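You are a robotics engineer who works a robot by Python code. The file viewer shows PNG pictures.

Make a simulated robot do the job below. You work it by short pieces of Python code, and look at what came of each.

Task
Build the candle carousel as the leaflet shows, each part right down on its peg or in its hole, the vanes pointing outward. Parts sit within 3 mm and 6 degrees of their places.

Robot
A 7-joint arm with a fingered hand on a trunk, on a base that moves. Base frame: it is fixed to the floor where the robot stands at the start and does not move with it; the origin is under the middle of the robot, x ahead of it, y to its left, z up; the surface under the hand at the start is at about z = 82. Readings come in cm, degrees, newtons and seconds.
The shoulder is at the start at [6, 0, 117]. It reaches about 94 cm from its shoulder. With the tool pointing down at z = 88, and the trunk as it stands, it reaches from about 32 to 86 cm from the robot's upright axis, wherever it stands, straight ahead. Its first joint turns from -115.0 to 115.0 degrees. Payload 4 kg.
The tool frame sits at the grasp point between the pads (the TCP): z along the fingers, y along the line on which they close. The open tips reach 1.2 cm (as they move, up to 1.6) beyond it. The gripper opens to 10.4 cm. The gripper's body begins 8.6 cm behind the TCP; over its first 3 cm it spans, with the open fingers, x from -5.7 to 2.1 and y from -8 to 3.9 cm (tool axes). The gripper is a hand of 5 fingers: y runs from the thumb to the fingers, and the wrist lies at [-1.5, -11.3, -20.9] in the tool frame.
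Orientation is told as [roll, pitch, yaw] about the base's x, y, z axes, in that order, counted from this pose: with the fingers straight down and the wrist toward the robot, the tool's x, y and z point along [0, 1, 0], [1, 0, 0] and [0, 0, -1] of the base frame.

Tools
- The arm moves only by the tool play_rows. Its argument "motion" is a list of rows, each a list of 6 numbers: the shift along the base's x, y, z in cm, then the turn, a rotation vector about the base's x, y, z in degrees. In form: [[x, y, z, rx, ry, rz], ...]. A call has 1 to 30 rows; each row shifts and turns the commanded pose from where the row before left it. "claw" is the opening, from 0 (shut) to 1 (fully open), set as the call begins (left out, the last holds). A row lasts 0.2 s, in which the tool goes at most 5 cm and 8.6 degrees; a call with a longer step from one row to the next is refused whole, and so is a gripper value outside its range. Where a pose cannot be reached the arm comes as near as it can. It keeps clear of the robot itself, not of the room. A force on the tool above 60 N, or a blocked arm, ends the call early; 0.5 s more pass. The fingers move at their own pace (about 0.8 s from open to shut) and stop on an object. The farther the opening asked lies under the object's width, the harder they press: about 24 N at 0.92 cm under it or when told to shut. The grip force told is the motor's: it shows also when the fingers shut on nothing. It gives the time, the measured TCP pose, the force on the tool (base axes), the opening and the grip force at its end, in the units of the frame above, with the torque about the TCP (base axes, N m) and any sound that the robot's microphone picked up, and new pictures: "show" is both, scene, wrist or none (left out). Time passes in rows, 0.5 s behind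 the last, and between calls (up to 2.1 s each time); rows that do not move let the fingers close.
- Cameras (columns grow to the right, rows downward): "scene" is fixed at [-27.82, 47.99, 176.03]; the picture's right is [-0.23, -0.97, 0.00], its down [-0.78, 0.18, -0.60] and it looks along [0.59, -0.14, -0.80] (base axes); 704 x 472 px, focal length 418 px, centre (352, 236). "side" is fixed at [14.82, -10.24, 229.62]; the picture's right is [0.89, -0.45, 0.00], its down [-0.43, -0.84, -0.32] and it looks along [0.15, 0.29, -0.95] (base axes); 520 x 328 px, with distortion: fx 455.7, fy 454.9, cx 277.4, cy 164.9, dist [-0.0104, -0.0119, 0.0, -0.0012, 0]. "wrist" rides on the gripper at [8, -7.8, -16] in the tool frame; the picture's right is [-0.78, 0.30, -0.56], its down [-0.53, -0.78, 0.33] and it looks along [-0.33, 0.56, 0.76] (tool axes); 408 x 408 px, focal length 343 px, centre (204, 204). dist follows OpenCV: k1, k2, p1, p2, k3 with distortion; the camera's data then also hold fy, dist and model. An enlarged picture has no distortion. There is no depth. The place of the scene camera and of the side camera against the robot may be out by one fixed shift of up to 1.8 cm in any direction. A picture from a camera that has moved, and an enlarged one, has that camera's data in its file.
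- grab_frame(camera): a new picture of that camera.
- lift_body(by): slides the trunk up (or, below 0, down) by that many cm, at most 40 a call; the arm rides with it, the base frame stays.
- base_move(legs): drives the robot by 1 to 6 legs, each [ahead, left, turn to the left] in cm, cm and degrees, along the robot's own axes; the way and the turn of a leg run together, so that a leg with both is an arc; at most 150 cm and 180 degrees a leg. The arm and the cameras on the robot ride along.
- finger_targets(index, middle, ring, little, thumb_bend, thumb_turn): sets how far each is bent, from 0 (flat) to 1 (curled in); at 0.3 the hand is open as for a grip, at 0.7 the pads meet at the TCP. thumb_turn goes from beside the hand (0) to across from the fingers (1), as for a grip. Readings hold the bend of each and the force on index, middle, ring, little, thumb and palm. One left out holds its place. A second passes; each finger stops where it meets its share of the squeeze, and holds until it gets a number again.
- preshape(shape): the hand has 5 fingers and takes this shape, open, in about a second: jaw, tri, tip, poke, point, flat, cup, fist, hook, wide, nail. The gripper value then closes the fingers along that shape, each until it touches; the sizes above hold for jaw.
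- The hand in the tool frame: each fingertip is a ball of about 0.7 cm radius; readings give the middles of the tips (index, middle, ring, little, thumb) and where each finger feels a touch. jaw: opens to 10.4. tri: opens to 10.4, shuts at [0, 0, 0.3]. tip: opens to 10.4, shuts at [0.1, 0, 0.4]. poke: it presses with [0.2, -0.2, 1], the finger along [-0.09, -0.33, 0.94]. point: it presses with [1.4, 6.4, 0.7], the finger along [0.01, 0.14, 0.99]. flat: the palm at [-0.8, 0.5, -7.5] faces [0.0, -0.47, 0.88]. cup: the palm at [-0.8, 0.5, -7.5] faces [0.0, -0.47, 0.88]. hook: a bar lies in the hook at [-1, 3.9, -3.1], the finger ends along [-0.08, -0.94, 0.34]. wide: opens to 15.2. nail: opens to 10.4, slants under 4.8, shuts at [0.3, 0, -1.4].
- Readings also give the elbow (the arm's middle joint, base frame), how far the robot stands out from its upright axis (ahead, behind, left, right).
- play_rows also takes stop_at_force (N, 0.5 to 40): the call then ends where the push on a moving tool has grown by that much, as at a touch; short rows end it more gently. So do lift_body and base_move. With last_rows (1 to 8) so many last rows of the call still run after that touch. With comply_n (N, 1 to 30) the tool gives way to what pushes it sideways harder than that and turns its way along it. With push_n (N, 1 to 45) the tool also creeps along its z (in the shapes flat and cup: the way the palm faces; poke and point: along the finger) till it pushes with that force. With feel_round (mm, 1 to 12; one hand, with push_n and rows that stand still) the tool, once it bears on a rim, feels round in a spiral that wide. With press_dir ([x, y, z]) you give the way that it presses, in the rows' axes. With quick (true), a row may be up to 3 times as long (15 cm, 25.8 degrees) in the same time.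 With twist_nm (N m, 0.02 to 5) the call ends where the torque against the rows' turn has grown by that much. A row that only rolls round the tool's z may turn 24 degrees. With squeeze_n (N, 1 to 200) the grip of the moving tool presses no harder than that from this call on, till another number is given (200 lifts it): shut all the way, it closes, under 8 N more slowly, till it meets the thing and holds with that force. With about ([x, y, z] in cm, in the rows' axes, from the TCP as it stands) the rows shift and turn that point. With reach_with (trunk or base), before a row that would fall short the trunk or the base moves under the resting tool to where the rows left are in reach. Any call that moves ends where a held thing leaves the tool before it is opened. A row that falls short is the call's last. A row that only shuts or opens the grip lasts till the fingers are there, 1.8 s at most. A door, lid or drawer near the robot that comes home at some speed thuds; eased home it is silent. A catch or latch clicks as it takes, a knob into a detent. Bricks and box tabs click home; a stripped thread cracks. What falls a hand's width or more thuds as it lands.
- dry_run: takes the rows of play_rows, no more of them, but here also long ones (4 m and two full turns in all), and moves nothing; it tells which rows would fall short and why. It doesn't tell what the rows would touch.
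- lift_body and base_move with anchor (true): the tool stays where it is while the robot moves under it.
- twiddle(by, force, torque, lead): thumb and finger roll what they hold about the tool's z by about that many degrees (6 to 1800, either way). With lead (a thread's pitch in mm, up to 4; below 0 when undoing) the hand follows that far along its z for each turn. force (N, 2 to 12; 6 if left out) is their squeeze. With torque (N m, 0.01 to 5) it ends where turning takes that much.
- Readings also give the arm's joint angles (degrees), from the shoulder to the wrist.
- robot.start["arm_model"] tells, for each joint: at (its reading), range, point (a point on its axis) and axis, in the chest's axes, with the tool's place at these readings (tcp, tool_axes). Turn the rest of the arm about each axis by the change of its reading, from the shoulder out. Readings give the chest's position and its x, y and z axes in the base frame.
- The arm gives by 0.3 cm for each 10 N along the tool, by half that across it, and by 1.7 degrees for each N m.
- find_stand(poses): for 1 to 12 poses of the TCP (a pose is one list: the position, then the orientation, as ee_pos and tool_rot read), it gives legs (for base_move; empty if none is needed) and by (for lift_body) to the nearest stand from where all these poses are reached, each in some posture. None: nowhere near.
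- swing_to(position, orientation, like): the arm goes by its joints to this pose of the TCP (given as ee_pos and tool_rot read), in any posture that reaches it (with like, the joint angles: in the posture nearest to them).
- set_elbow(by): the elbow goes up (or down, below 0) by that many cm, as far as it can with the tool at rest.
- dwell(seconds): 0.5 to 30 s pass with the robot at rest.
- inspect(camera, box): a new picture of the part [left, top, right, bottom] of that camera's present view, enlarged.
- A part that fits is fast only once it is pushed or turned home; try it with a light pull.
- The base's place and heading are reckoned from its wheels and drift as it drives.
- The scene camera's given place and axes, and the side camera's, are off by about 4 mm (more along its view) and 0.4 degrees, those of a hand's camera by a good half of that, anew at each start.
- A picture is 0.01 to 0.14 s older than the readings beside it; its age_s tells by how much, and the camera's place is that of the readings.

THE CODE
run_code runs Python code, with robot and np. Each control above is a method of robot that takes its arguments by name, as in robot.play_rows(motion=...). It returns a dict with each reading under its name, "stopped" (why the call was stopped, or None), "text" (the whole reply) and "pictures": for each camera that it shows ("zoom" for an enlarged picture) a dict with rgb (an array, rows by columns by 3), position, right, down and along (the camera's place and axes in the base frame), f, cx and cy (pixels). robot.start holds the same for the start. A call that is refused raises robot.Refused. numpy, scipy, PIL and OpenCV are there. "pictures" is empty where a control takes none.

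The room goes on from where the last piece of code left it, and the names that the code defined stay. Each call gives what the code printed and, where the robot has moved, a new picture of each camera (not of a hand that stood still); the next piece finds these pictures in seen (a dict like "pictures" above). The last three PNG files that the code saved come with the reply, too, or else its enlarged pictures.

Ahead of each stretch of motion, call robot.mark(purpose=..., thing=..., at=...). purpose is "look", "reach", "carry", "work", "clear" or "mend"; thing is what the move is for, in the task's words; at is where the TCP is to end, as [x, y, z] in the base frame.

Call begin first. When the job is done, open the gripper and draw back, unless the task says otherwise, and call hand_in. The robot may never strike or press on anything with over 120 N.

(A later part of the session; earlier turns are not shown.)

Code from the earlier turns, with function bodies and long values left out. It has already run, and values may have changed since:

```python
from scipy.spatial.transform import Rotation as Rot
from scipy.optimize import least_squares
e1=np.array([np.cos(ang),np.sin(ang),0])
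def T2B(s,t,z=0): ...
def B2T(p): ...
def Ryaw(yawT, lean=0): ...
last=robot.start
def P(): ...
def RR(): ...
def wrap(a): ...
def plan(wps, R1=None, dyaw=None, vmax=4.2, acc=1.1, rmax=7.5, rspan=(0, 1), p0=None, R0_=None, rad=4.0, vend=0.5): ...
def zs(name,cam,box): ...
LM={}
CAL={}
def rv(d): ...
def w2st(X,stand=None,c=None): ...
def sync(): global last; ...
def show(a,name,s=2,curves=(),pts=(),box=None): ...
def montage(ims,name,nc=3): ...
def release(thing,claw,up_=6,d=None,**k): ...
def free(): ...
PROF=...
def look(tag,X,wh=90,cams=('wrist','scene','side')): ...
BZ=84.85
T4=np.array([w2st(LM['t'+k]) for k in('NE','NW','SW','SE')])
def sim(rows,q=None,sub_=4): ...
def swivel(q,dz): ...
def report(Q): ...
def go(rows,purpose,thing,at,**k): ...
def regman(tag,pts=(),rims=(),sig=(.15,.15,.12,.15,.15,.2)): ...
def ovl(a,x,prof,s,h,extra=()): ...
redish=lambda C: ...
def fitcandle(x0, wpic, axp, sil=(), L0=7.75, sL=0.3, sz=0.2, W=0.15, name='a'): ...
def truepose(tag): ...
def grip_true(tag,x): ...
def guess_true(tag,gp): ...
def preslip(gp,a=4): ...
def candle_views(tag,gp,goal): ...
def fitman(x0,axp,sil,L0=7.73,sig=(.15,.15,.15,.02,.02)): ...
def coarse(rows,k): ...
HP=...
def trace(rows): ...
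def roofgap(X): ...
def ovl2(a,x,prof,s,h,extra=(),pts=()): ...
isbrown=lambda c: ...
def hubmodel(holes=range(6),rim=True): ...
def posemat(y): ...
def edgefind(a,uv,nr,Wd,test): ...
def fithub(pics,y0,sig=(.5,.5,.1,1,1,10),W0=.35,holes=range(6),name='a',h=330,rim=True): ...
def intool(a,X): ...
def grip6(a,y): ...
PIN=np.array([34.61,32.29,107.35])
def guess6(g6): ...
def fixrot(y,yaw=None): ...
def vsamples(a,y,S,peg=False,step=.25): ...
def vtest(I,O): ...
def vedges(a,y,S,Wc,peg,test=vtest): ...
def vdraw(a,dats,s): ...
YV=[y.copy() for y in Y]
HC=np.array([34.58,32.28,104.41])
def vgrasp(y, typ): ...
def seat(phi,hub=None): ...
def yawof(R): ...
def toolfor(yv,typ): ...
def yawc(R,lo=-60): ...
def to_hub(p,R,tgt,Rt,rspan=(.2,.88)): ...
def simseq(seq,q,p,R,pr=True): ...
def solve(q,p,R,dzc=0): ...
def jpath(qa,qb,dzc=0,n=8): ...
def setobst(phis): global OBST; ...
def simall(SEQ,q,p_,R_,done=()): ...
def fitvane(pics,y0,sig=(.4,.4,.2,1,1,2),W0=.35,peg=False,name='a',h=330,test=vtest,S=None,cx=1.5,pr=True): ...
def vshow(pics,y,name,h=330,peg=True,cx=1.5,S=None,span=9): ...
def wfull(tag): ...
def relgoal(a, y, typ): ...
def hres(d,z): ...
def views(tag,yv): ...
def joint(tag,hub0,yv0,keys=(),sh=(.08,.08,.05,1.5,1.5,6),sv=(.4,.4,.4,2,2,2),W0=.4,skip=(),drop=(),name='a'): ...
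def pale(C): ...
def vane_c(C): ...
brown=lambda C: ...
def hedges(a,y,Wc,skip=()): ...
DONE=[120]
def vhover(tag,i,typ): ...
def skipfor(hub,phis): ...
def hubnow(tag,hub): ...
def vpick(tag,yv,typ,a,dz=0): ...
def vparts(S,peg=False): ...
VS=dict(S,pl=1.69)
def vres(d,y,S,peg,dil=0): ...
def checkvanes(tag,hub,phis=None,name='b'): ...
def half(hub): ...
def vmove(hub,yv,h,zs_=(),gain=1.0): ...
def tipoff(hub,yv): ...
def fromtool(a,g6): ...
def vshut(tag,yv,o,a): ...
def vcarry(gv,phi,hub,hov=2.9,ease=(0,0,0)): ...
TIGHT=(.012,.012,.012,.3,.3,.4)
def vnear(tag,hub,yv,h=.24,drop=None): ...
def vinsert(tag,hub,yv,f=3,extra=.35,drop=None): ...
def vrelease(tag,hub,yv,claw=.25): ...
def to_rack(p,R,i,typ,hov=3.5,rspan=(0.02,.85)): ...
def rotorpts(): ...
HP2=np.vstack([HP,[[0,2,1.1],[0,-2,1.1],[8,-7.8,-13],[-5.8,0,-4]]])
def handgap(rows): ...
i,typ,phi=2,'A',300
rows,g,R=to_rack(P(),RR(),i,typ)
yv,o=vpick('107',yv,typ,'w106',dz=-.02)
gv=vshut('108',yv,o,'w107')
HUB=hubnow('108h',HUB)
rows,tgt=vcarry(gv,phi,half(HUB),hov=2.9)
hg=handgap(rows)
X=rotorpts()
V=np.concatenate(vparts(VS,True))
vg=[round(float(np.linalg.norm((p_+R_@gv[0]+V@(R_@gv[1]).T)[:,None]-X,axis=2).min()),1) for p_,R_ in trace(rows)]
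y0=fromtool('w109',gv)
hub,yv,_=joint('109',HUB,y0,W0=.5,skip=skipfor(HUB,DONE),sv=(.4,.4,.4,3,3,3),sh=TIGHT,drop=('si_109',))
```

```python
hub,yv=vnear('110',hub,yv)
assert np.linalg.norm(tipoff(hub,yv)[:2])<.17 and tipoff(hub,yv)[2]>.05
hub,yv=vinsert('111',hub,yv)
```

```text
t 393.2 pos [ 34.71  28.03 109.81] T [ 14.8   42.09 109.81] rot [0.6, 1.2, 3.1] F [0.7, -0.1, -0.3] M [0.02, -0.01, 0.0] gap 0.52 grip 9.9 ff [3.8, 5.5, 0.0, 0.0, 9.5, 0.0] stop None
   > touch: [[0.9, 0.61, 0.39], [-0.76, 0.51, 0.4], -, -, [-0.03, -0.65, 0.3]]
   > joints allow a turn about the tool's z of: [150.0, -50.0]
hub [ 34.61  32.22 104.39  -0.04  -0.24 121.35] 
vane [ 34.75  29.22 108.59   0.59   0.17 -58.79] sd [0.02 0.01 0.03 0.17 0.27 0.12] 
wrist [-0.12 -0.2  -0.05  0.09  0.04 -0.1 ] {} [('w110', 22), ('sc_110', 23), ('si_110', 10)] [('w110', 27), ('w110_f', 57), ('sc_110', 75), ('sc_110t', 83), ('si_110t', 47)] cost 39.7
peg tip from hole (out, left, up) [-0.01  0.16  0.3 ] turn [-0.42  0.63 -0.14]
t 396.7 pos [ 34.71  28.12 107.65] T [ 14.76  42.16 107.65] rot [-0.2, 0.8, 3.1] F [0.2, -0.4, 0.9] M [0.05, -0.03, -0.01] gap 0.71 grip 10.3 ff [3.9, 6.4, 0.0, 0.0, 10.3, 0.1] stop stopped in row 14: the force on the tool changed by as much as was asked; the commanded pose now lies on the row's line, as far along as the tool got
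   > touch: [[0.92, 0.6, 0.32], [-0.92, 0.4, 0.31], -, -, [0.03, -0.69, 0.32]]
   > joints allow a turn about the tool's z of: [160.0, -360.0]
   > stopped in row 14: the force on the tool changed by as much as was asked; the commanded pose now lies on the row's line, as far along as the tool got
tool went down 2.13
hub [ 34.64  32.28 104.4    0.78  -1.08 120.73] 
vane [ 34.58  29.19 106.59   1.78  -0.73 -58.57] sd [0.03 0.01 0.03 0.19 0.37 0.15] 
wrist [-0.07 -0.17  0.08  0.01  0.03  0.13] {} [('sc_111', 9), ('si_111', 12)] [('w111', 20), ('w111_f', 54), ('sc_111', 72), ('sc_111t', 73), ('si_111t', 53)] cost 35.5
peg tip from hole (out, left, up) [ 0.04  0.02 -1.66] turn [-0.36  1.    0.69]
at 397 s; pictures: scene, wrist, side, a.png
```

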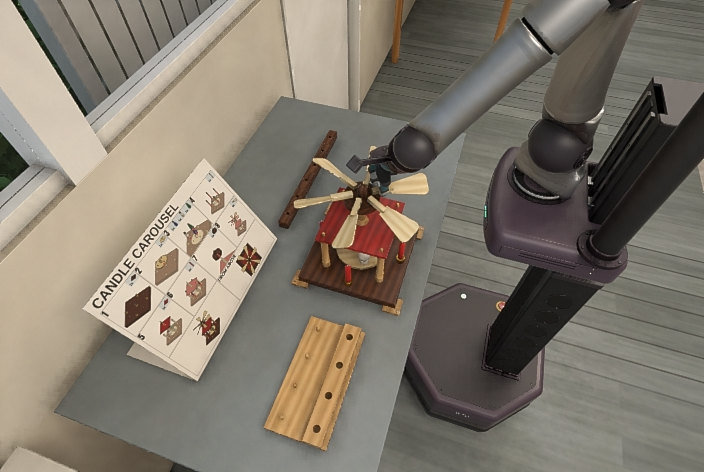

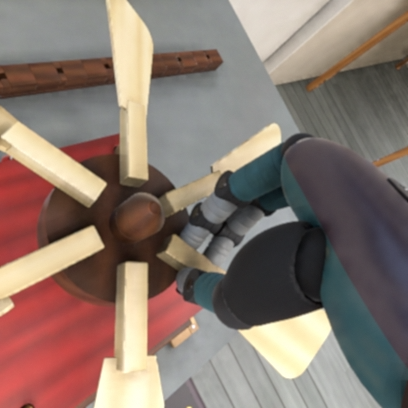

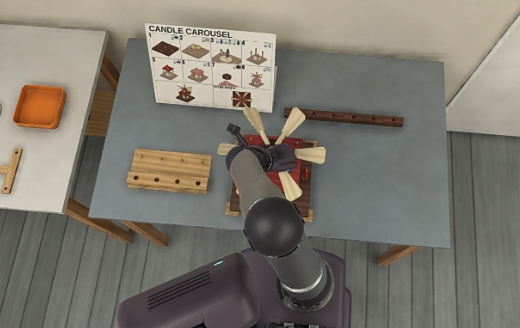

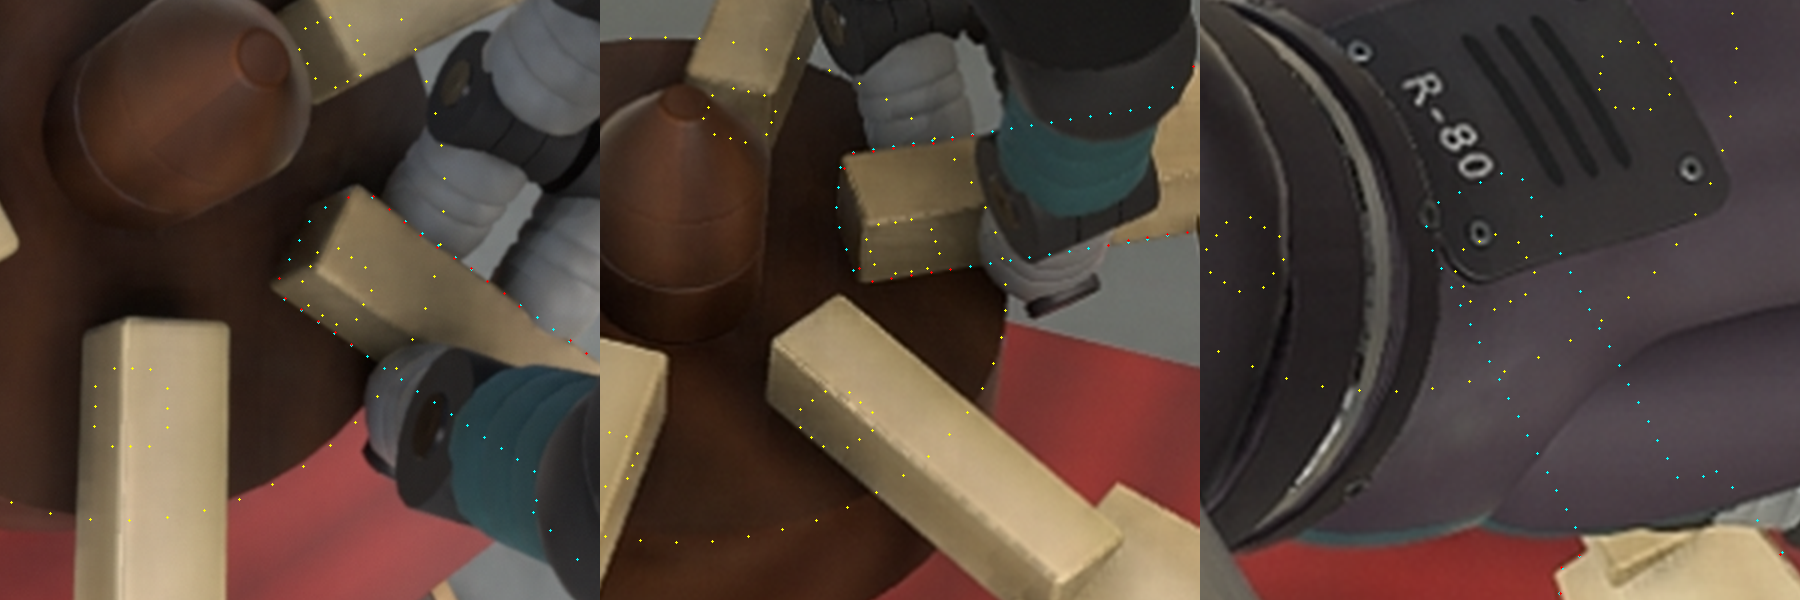

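```python
release('vane',.25,4.2);assert free(),last['text'];DONE.append(300);setobst(DONE)
def fitrotor(tag,hub0,wrist=True):
    # all six vanes and the hub together, in every camera
    w='w'+tag;look(tag,HC+[0,0,2.5],wh=90,cams=('wrist','scene','side') if wrist else ('scene','side'));Y=[];PV=[]
    if wrist: wfull(tag)
    for ph in range(0,360,60):
        ys=seat(ph,hub0);ys[2]+=.08;M=posemat(ys)@rv([0,2.6,0]);n=M[:,2];ys[3:5]=np.degrees([-n[1],n[0]]);Y.append(ys)
        PV.append(look(tag+'_%d'%ph,ys[:3]+M@[5,0,.5],cams=('scene','side'))+([w,w+'_f'] if wrist else []))
    z0=np.concatenate([hub0,*Y,np.zeros(6)]);z=z0.copy();sig=np.concatenate([[.06,.06,.03,1,1,3]]+[[.2,.2,.2,2,2,3]]*6+[[.2]*6])
    for Wc in(.4,.25,.13,.08):
        CAL['pn'][w]=z[42:];DH=[d for d in(hedges(a,z[:6],min(Wc,.25),range(6)) for a in ['sc_'+tag,'si_'+tag]+([w] if wrist else [])) if len(d[1])>4]
        DV=[(k,d) for k in range(6) for d in(vedges(a,z[6+6*k:12+6*k],VS,Wc,False) for a in PV[k]) if len(d[2])>8]
        def res(z):
            CAL['pn'][w]=z[42:];r=[hres(d,z[:6]) for d in DH]+[vres(d,z[6+6*k:12+6*k],VS,False) for k,d in DV]+[(z-z0)/sig]
            for k in range(6):
                y=z[6+6*k:12+6*k];s_=seat(60*k,z[:6]);r.append(((posemat(s_).T@(y[:3]-s_[:3]))[:2]-[.04,0])/.03);r.append([wrap(y[5]-s_[5])/.7])
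            return np.concatenate(r)
        z=least_squares(res,z,x_scale=[1,1,1,10,10,10]*7+[1,1,1,3,3,3],max_nfev=8).x
    hub=z[:6];print('hub',hub,'wrist',z[42:]);out=[]
    for k in range(6):
        y=z[6+6*k:12+6*k];y0=seat(60*k,hub);out.append(y)
        print(60*k,'from seat (out,left,up)',posemat(y0).T@(y[:3]-y0[:3]),'turn',np.degrees(Rot.from_matrix(posemat(y0).T@posemat(y)).as_rotvec()),'z %.2f'%y[2],[(d[0][:2],len(d[2])) for j,d in DV if j==k])
    return hub,out
HUB,YR=fitrotor('112',np.array([34.62,32.24,104.4,0,0,121.2]))
montage([show('w112',None,2),show('sc_112',None,2,box=[300,100,1116,916])],'a',2)
```

```text
t 399.0 pos [ 34.58  27.94 111.82] T [ 14.74  41.94 111.82] rot [-0.2, 0.9, 3.2] F [-0.5, -0.3, 0.2] M [0.01, -0.01, 0.03] gap 2.68 grip 0.1 ff [0.1, 0.0, 0.0, 0.1, 0.1, 0.0] stop None
   > joints allow a turn about the tool's z of: [150.0, -50.0]
hub [ 34.63  32.28 104.38  -0.09  -0.42 121.34] wrist [-0.09 -0.24 -0.08  0.05 -0.08  0.  ]
0 from seat (out,left,up) [0.05 0.01 0.11] turn [1.91 3.17 0.07] z 106.71 [('sc', 37), ('si', 52), ('w1', 41), ('w1', 55)]
60 from seat (out,left,up) [ 0.04 -0.02  0.09] turn [0.61 2.78 0.07] z 106.69 [('sc', 81), ('si', 67), ('w1', 32), ('w1', 80)]
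120 from seat (out,left,up) [0.02 0.01 0.13] turn [0.57 2.35 0.21] z 106.71 [('sc', 94), ('si', 79), ('w1', 39), ('w1', 45)]
180 from seat (out,left,up) [ 0.05 -0.01  0.18] turn [0.69 2.39 0.14] z 106.74 [('sc', 86), ('si', 25), ('w1', 33), ('w1', 41)]
240 from seat (out,left,up) [ 0.04 -0.02  0.1 ] turn [-0.58  2.41  0.16] z 106.67 [('sc', 94), ('si', 17), ('w1', 33), ('w1', 60)]
300 from seat (out,left,up) [0.06 0.   0.13] turn [0.19 2.87 0.12] z 106.72 [('sc', 86), ('si', 54), ('w1', 29), ('w1', 60)]
at 399 s; pictures: scene, wrist, side, a.png
```

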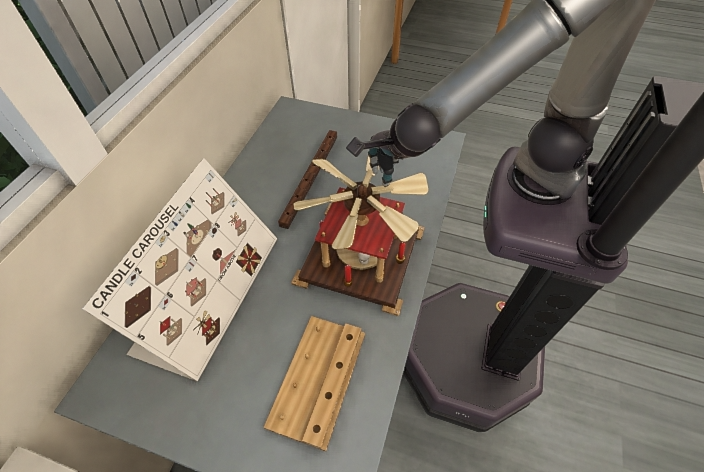

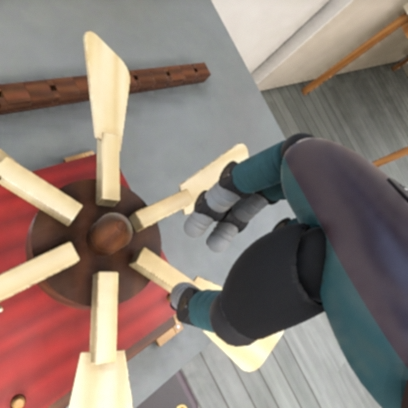

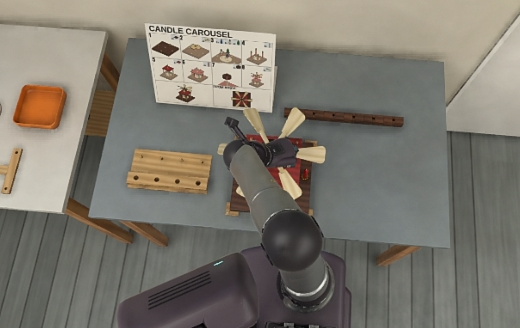

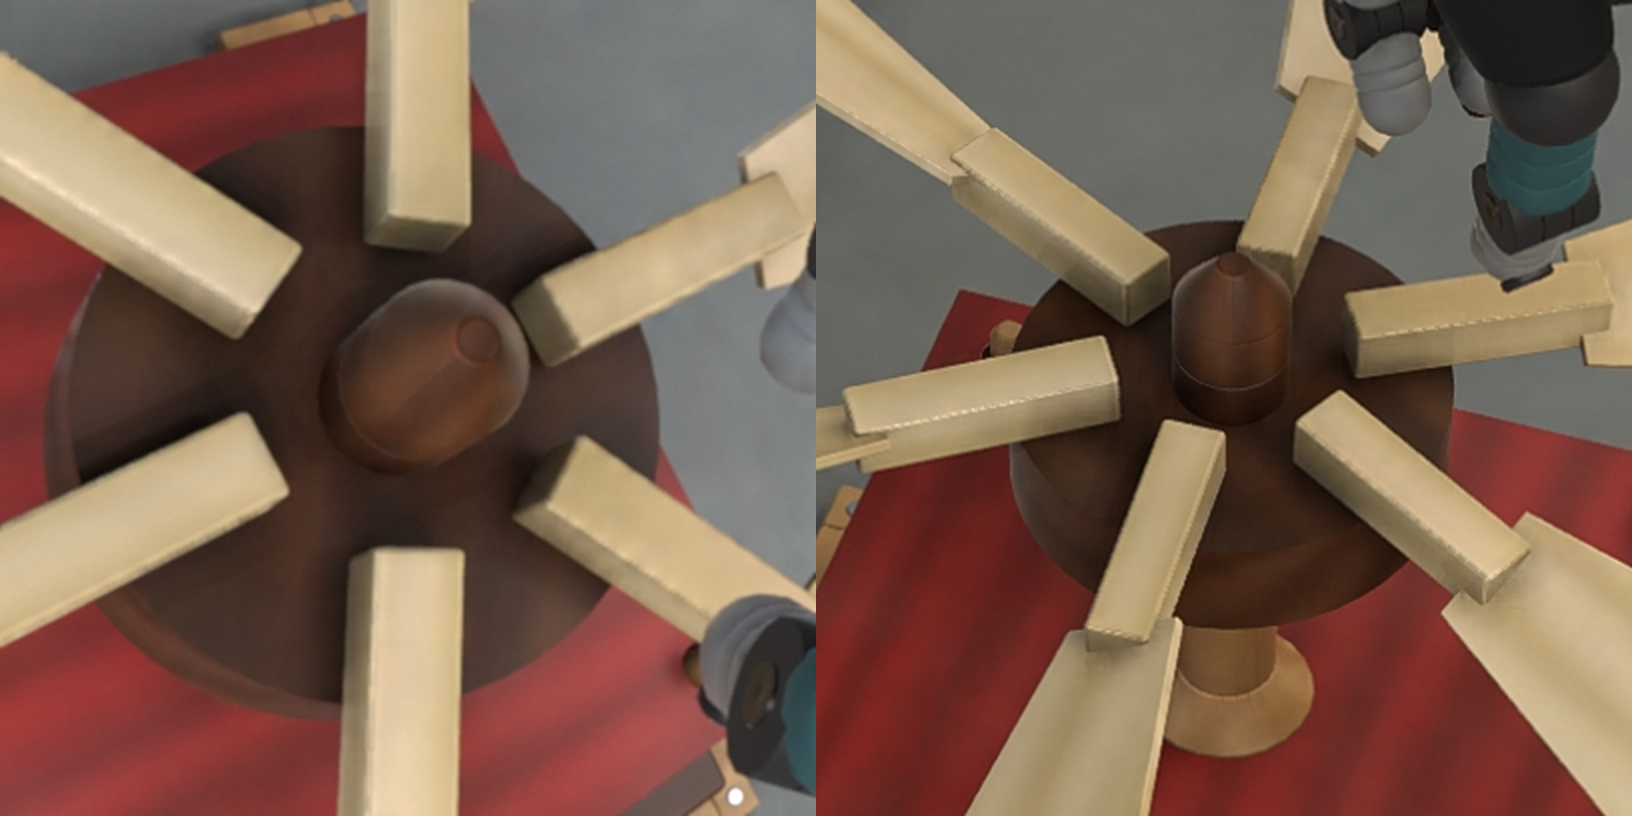

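```python
sync();p=P();end=T2B(46,46,116)
rows=plan([p+[0,0,6]+2*e1,end],Ryaw(50,0),rad=5,vmax=3.8,acc=.8,vend=.5,rspan=(.15,.95));print(handgap(rows))
go(rows,'clear','candle carousel',end,claw=1)
HUB,YR=fitrotor('113',HUB,wrist=False)
zs('fin_sc','scene',[280,135,445,320]);zs('fin_si','side',[205,95,345,228]);show('fin_sc','a',2);show('fin_si','b',2)
```

```text
[3.9, 5.3, 7.4, 8.5, 8.7, 8.3, 8.8, 10.0, 12.0, 14.2, 16.2, 17.6, 18.3]
end [-19.   7. -53. 120.   1.  19.   9.] elbow [ 23.  13. 157.] least limit margin [ 57.  11.  89.  24. 114.  54.  56.] max step 19.0 arm clearance 13.2
t 402.9 pos [ 63.26  14.93 116.09] T [ 45.98  45.94 116.09] rot [0.0, 0.1, 18.2] F [-0.2, -0.2, 0.2] M [-0.01, -0.01, -0.01] gap 9.79 grip 0.1 ff [0.0, 0.0, 0.1, 0.0, 0.0, 0.1] stop None
   > joints allow a turn about the tool's z of: [0.0, 0.0]
now [ 63.33  14.99 116.11] [ 0.05  0.04 18.24] [-17.6, 6.8, -50.5, 120.3, -1.3, 18.8, 10.6]
hub [ 34.64  32.28 104.38  -0.02  -0.52 121.33] wrist [0. 0. 0. 0. 0. 0.]
0 from seat (out,left,up) [0.05 0.   0.09] turn [1.49 3.17 0.12] z 106.70 [('sc', 72), ('si', 98)]
60 from seat (out,left,up) [ 0.04 -0.02  0.08] turn [0.79 2.89 0.14] z 106.68 [('sc', 82), ('si', 93)]
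120 from seat (out,left,up) [0.04 0.01 0.13] turn [0.54 2.46 0.15] z 106.71 [('sc', 94), ('si', 89)]
180 from seat (out,left,up) [ 0.05 -0.01  0.13] turn [0.43 2.16 0.08] z 106.69 [('sc', 86), ('si', 91)]
240 from seat (out,left,up) [ 0.04 -0.01  0.1 ] turn [-0.02  2.15  0.09] z 106.66 [('sc', 94), ('si', 93)]
300 from seat (out,left,up) [ 0.05 -0.    0.13] turn [-0.03  2.85  0.18] z 106.71 [('sc', 90), ('si', 97)]
at 403 s; pictures: scene, wrist, side, a.png, b.png
```

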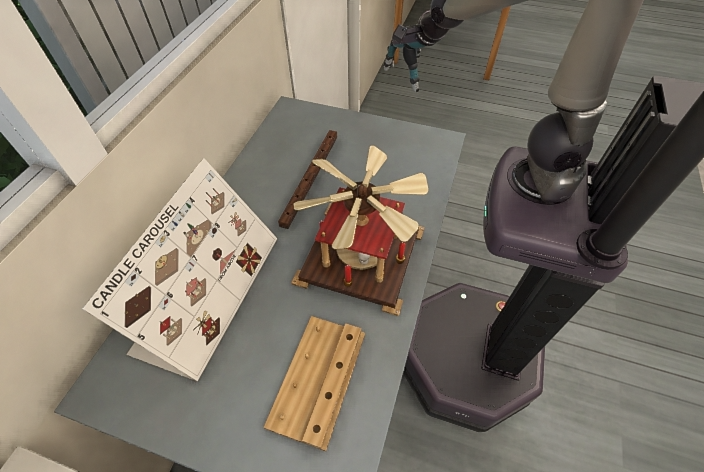

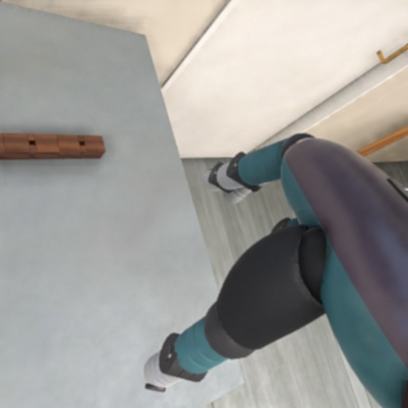

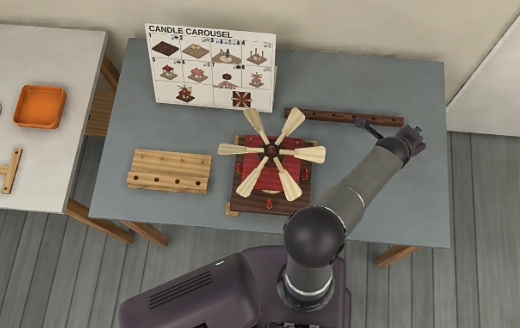

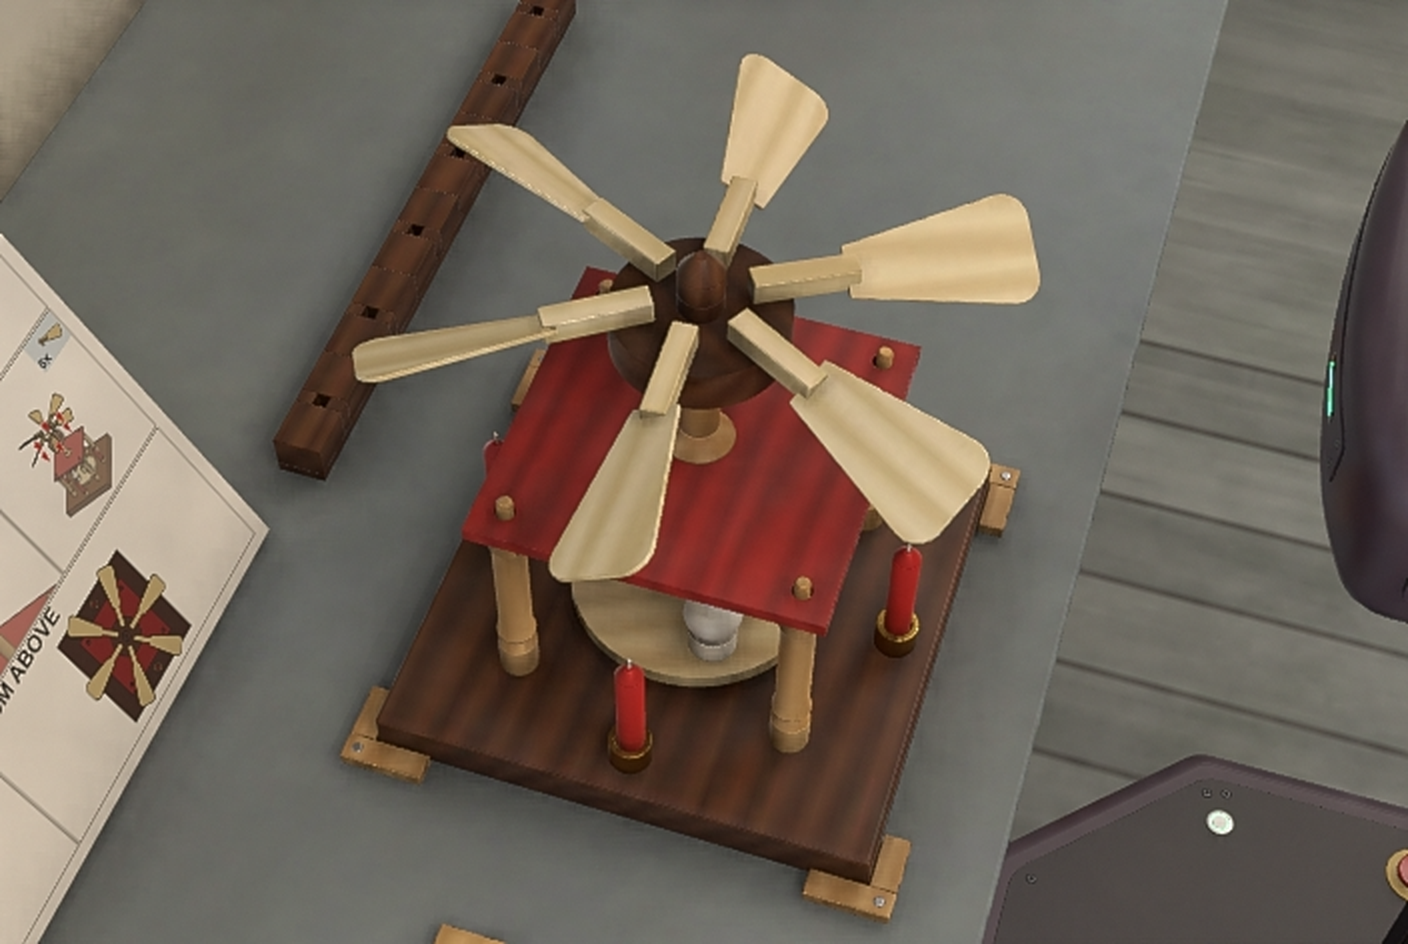

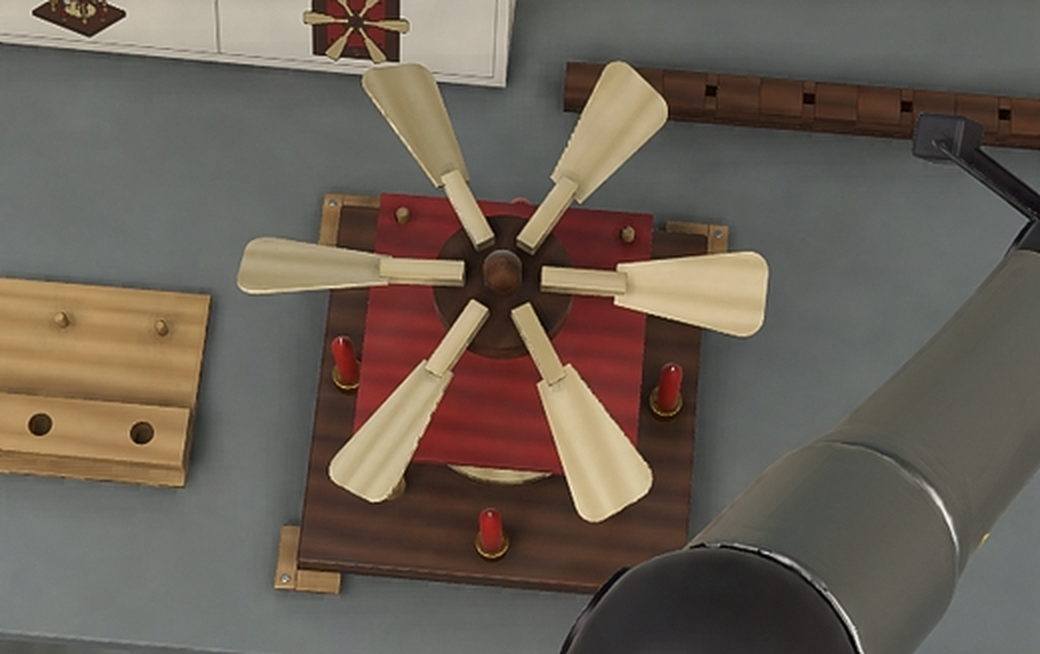

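```python
ims=[]
for k,cams in(('cupW',('scene','side')),('cupS',('scene','side')),('cupE',('side',)),('cupN',('scene',))):
    c=w2st(LM[k]);xs=np.array([*c[:2],BZ,0,0])
    for a in look('f'+k,c+[0,0,3],cams=cams): ims.append(ovl(a,xs,PROF['candle'],3 if a[1]=='c' else 5,250))
montage(ims,'a',3)
look('frf',PIN-[0,0,10],cams=('scene','side'));montage([show('sc_frf',None,1,pts=list(T4)),show('si_frf',None,1,pts=list(T4))],'b',2)
```

```text
sc_fcupW crop origin [820 492]
si_fcupW crop origin [1067  616]
sc_fcupS crop origin [809 494]
si_fcupS crop origin [1053  602]
si_fcupE crop origin [1054  600]
sc_fcupN crop origin [816 497]
at 403 s; pictures: a.png, b.png
```

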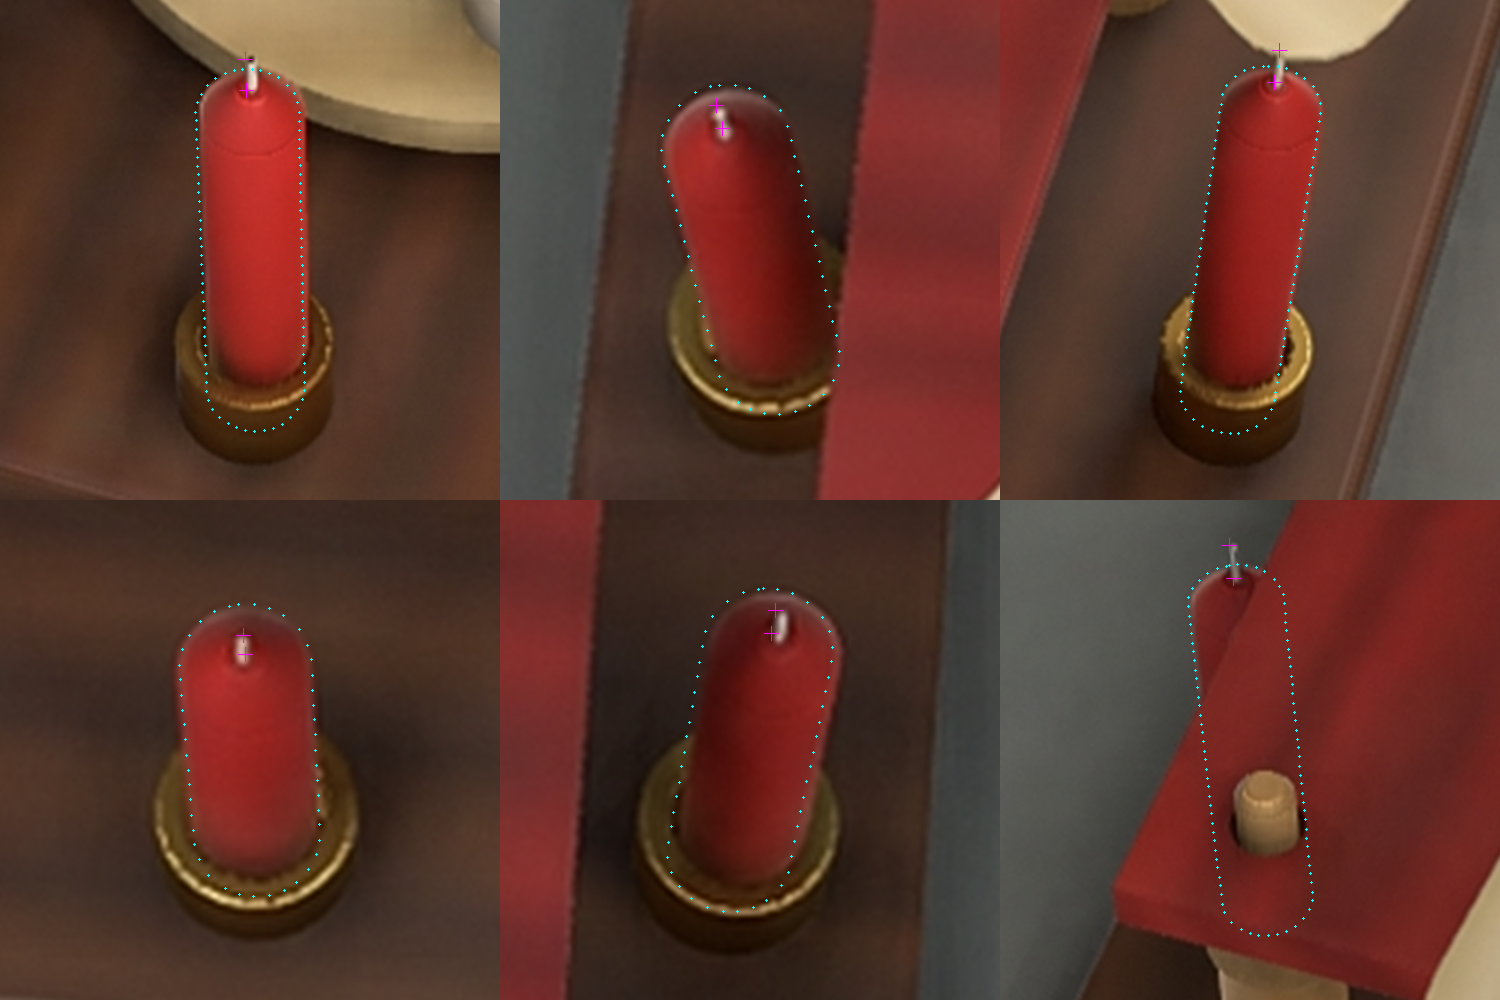

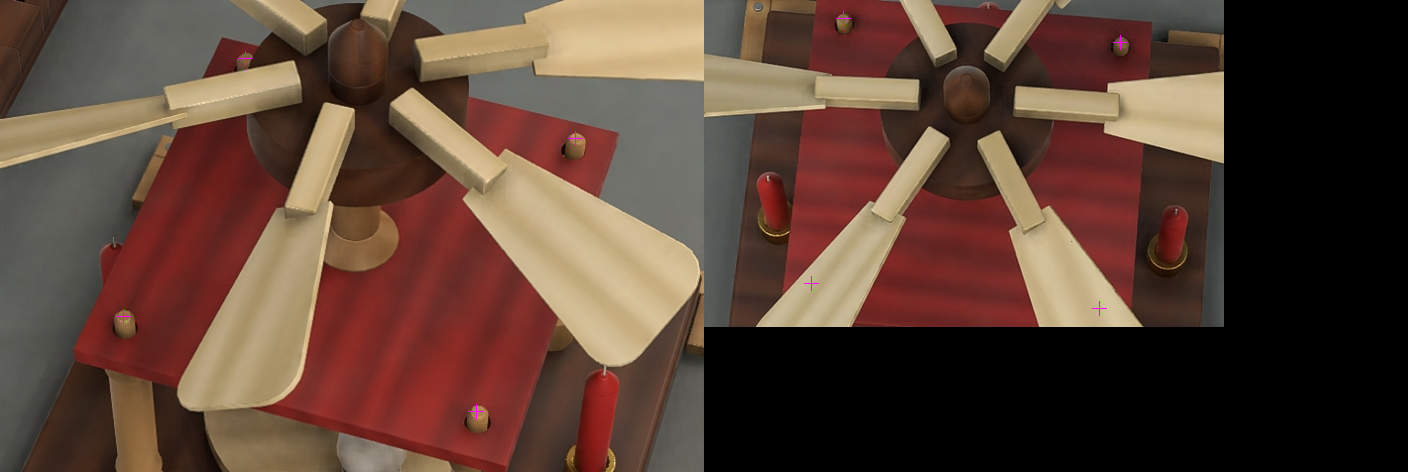

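Request:
hand_in()

```text
Handed in.
```

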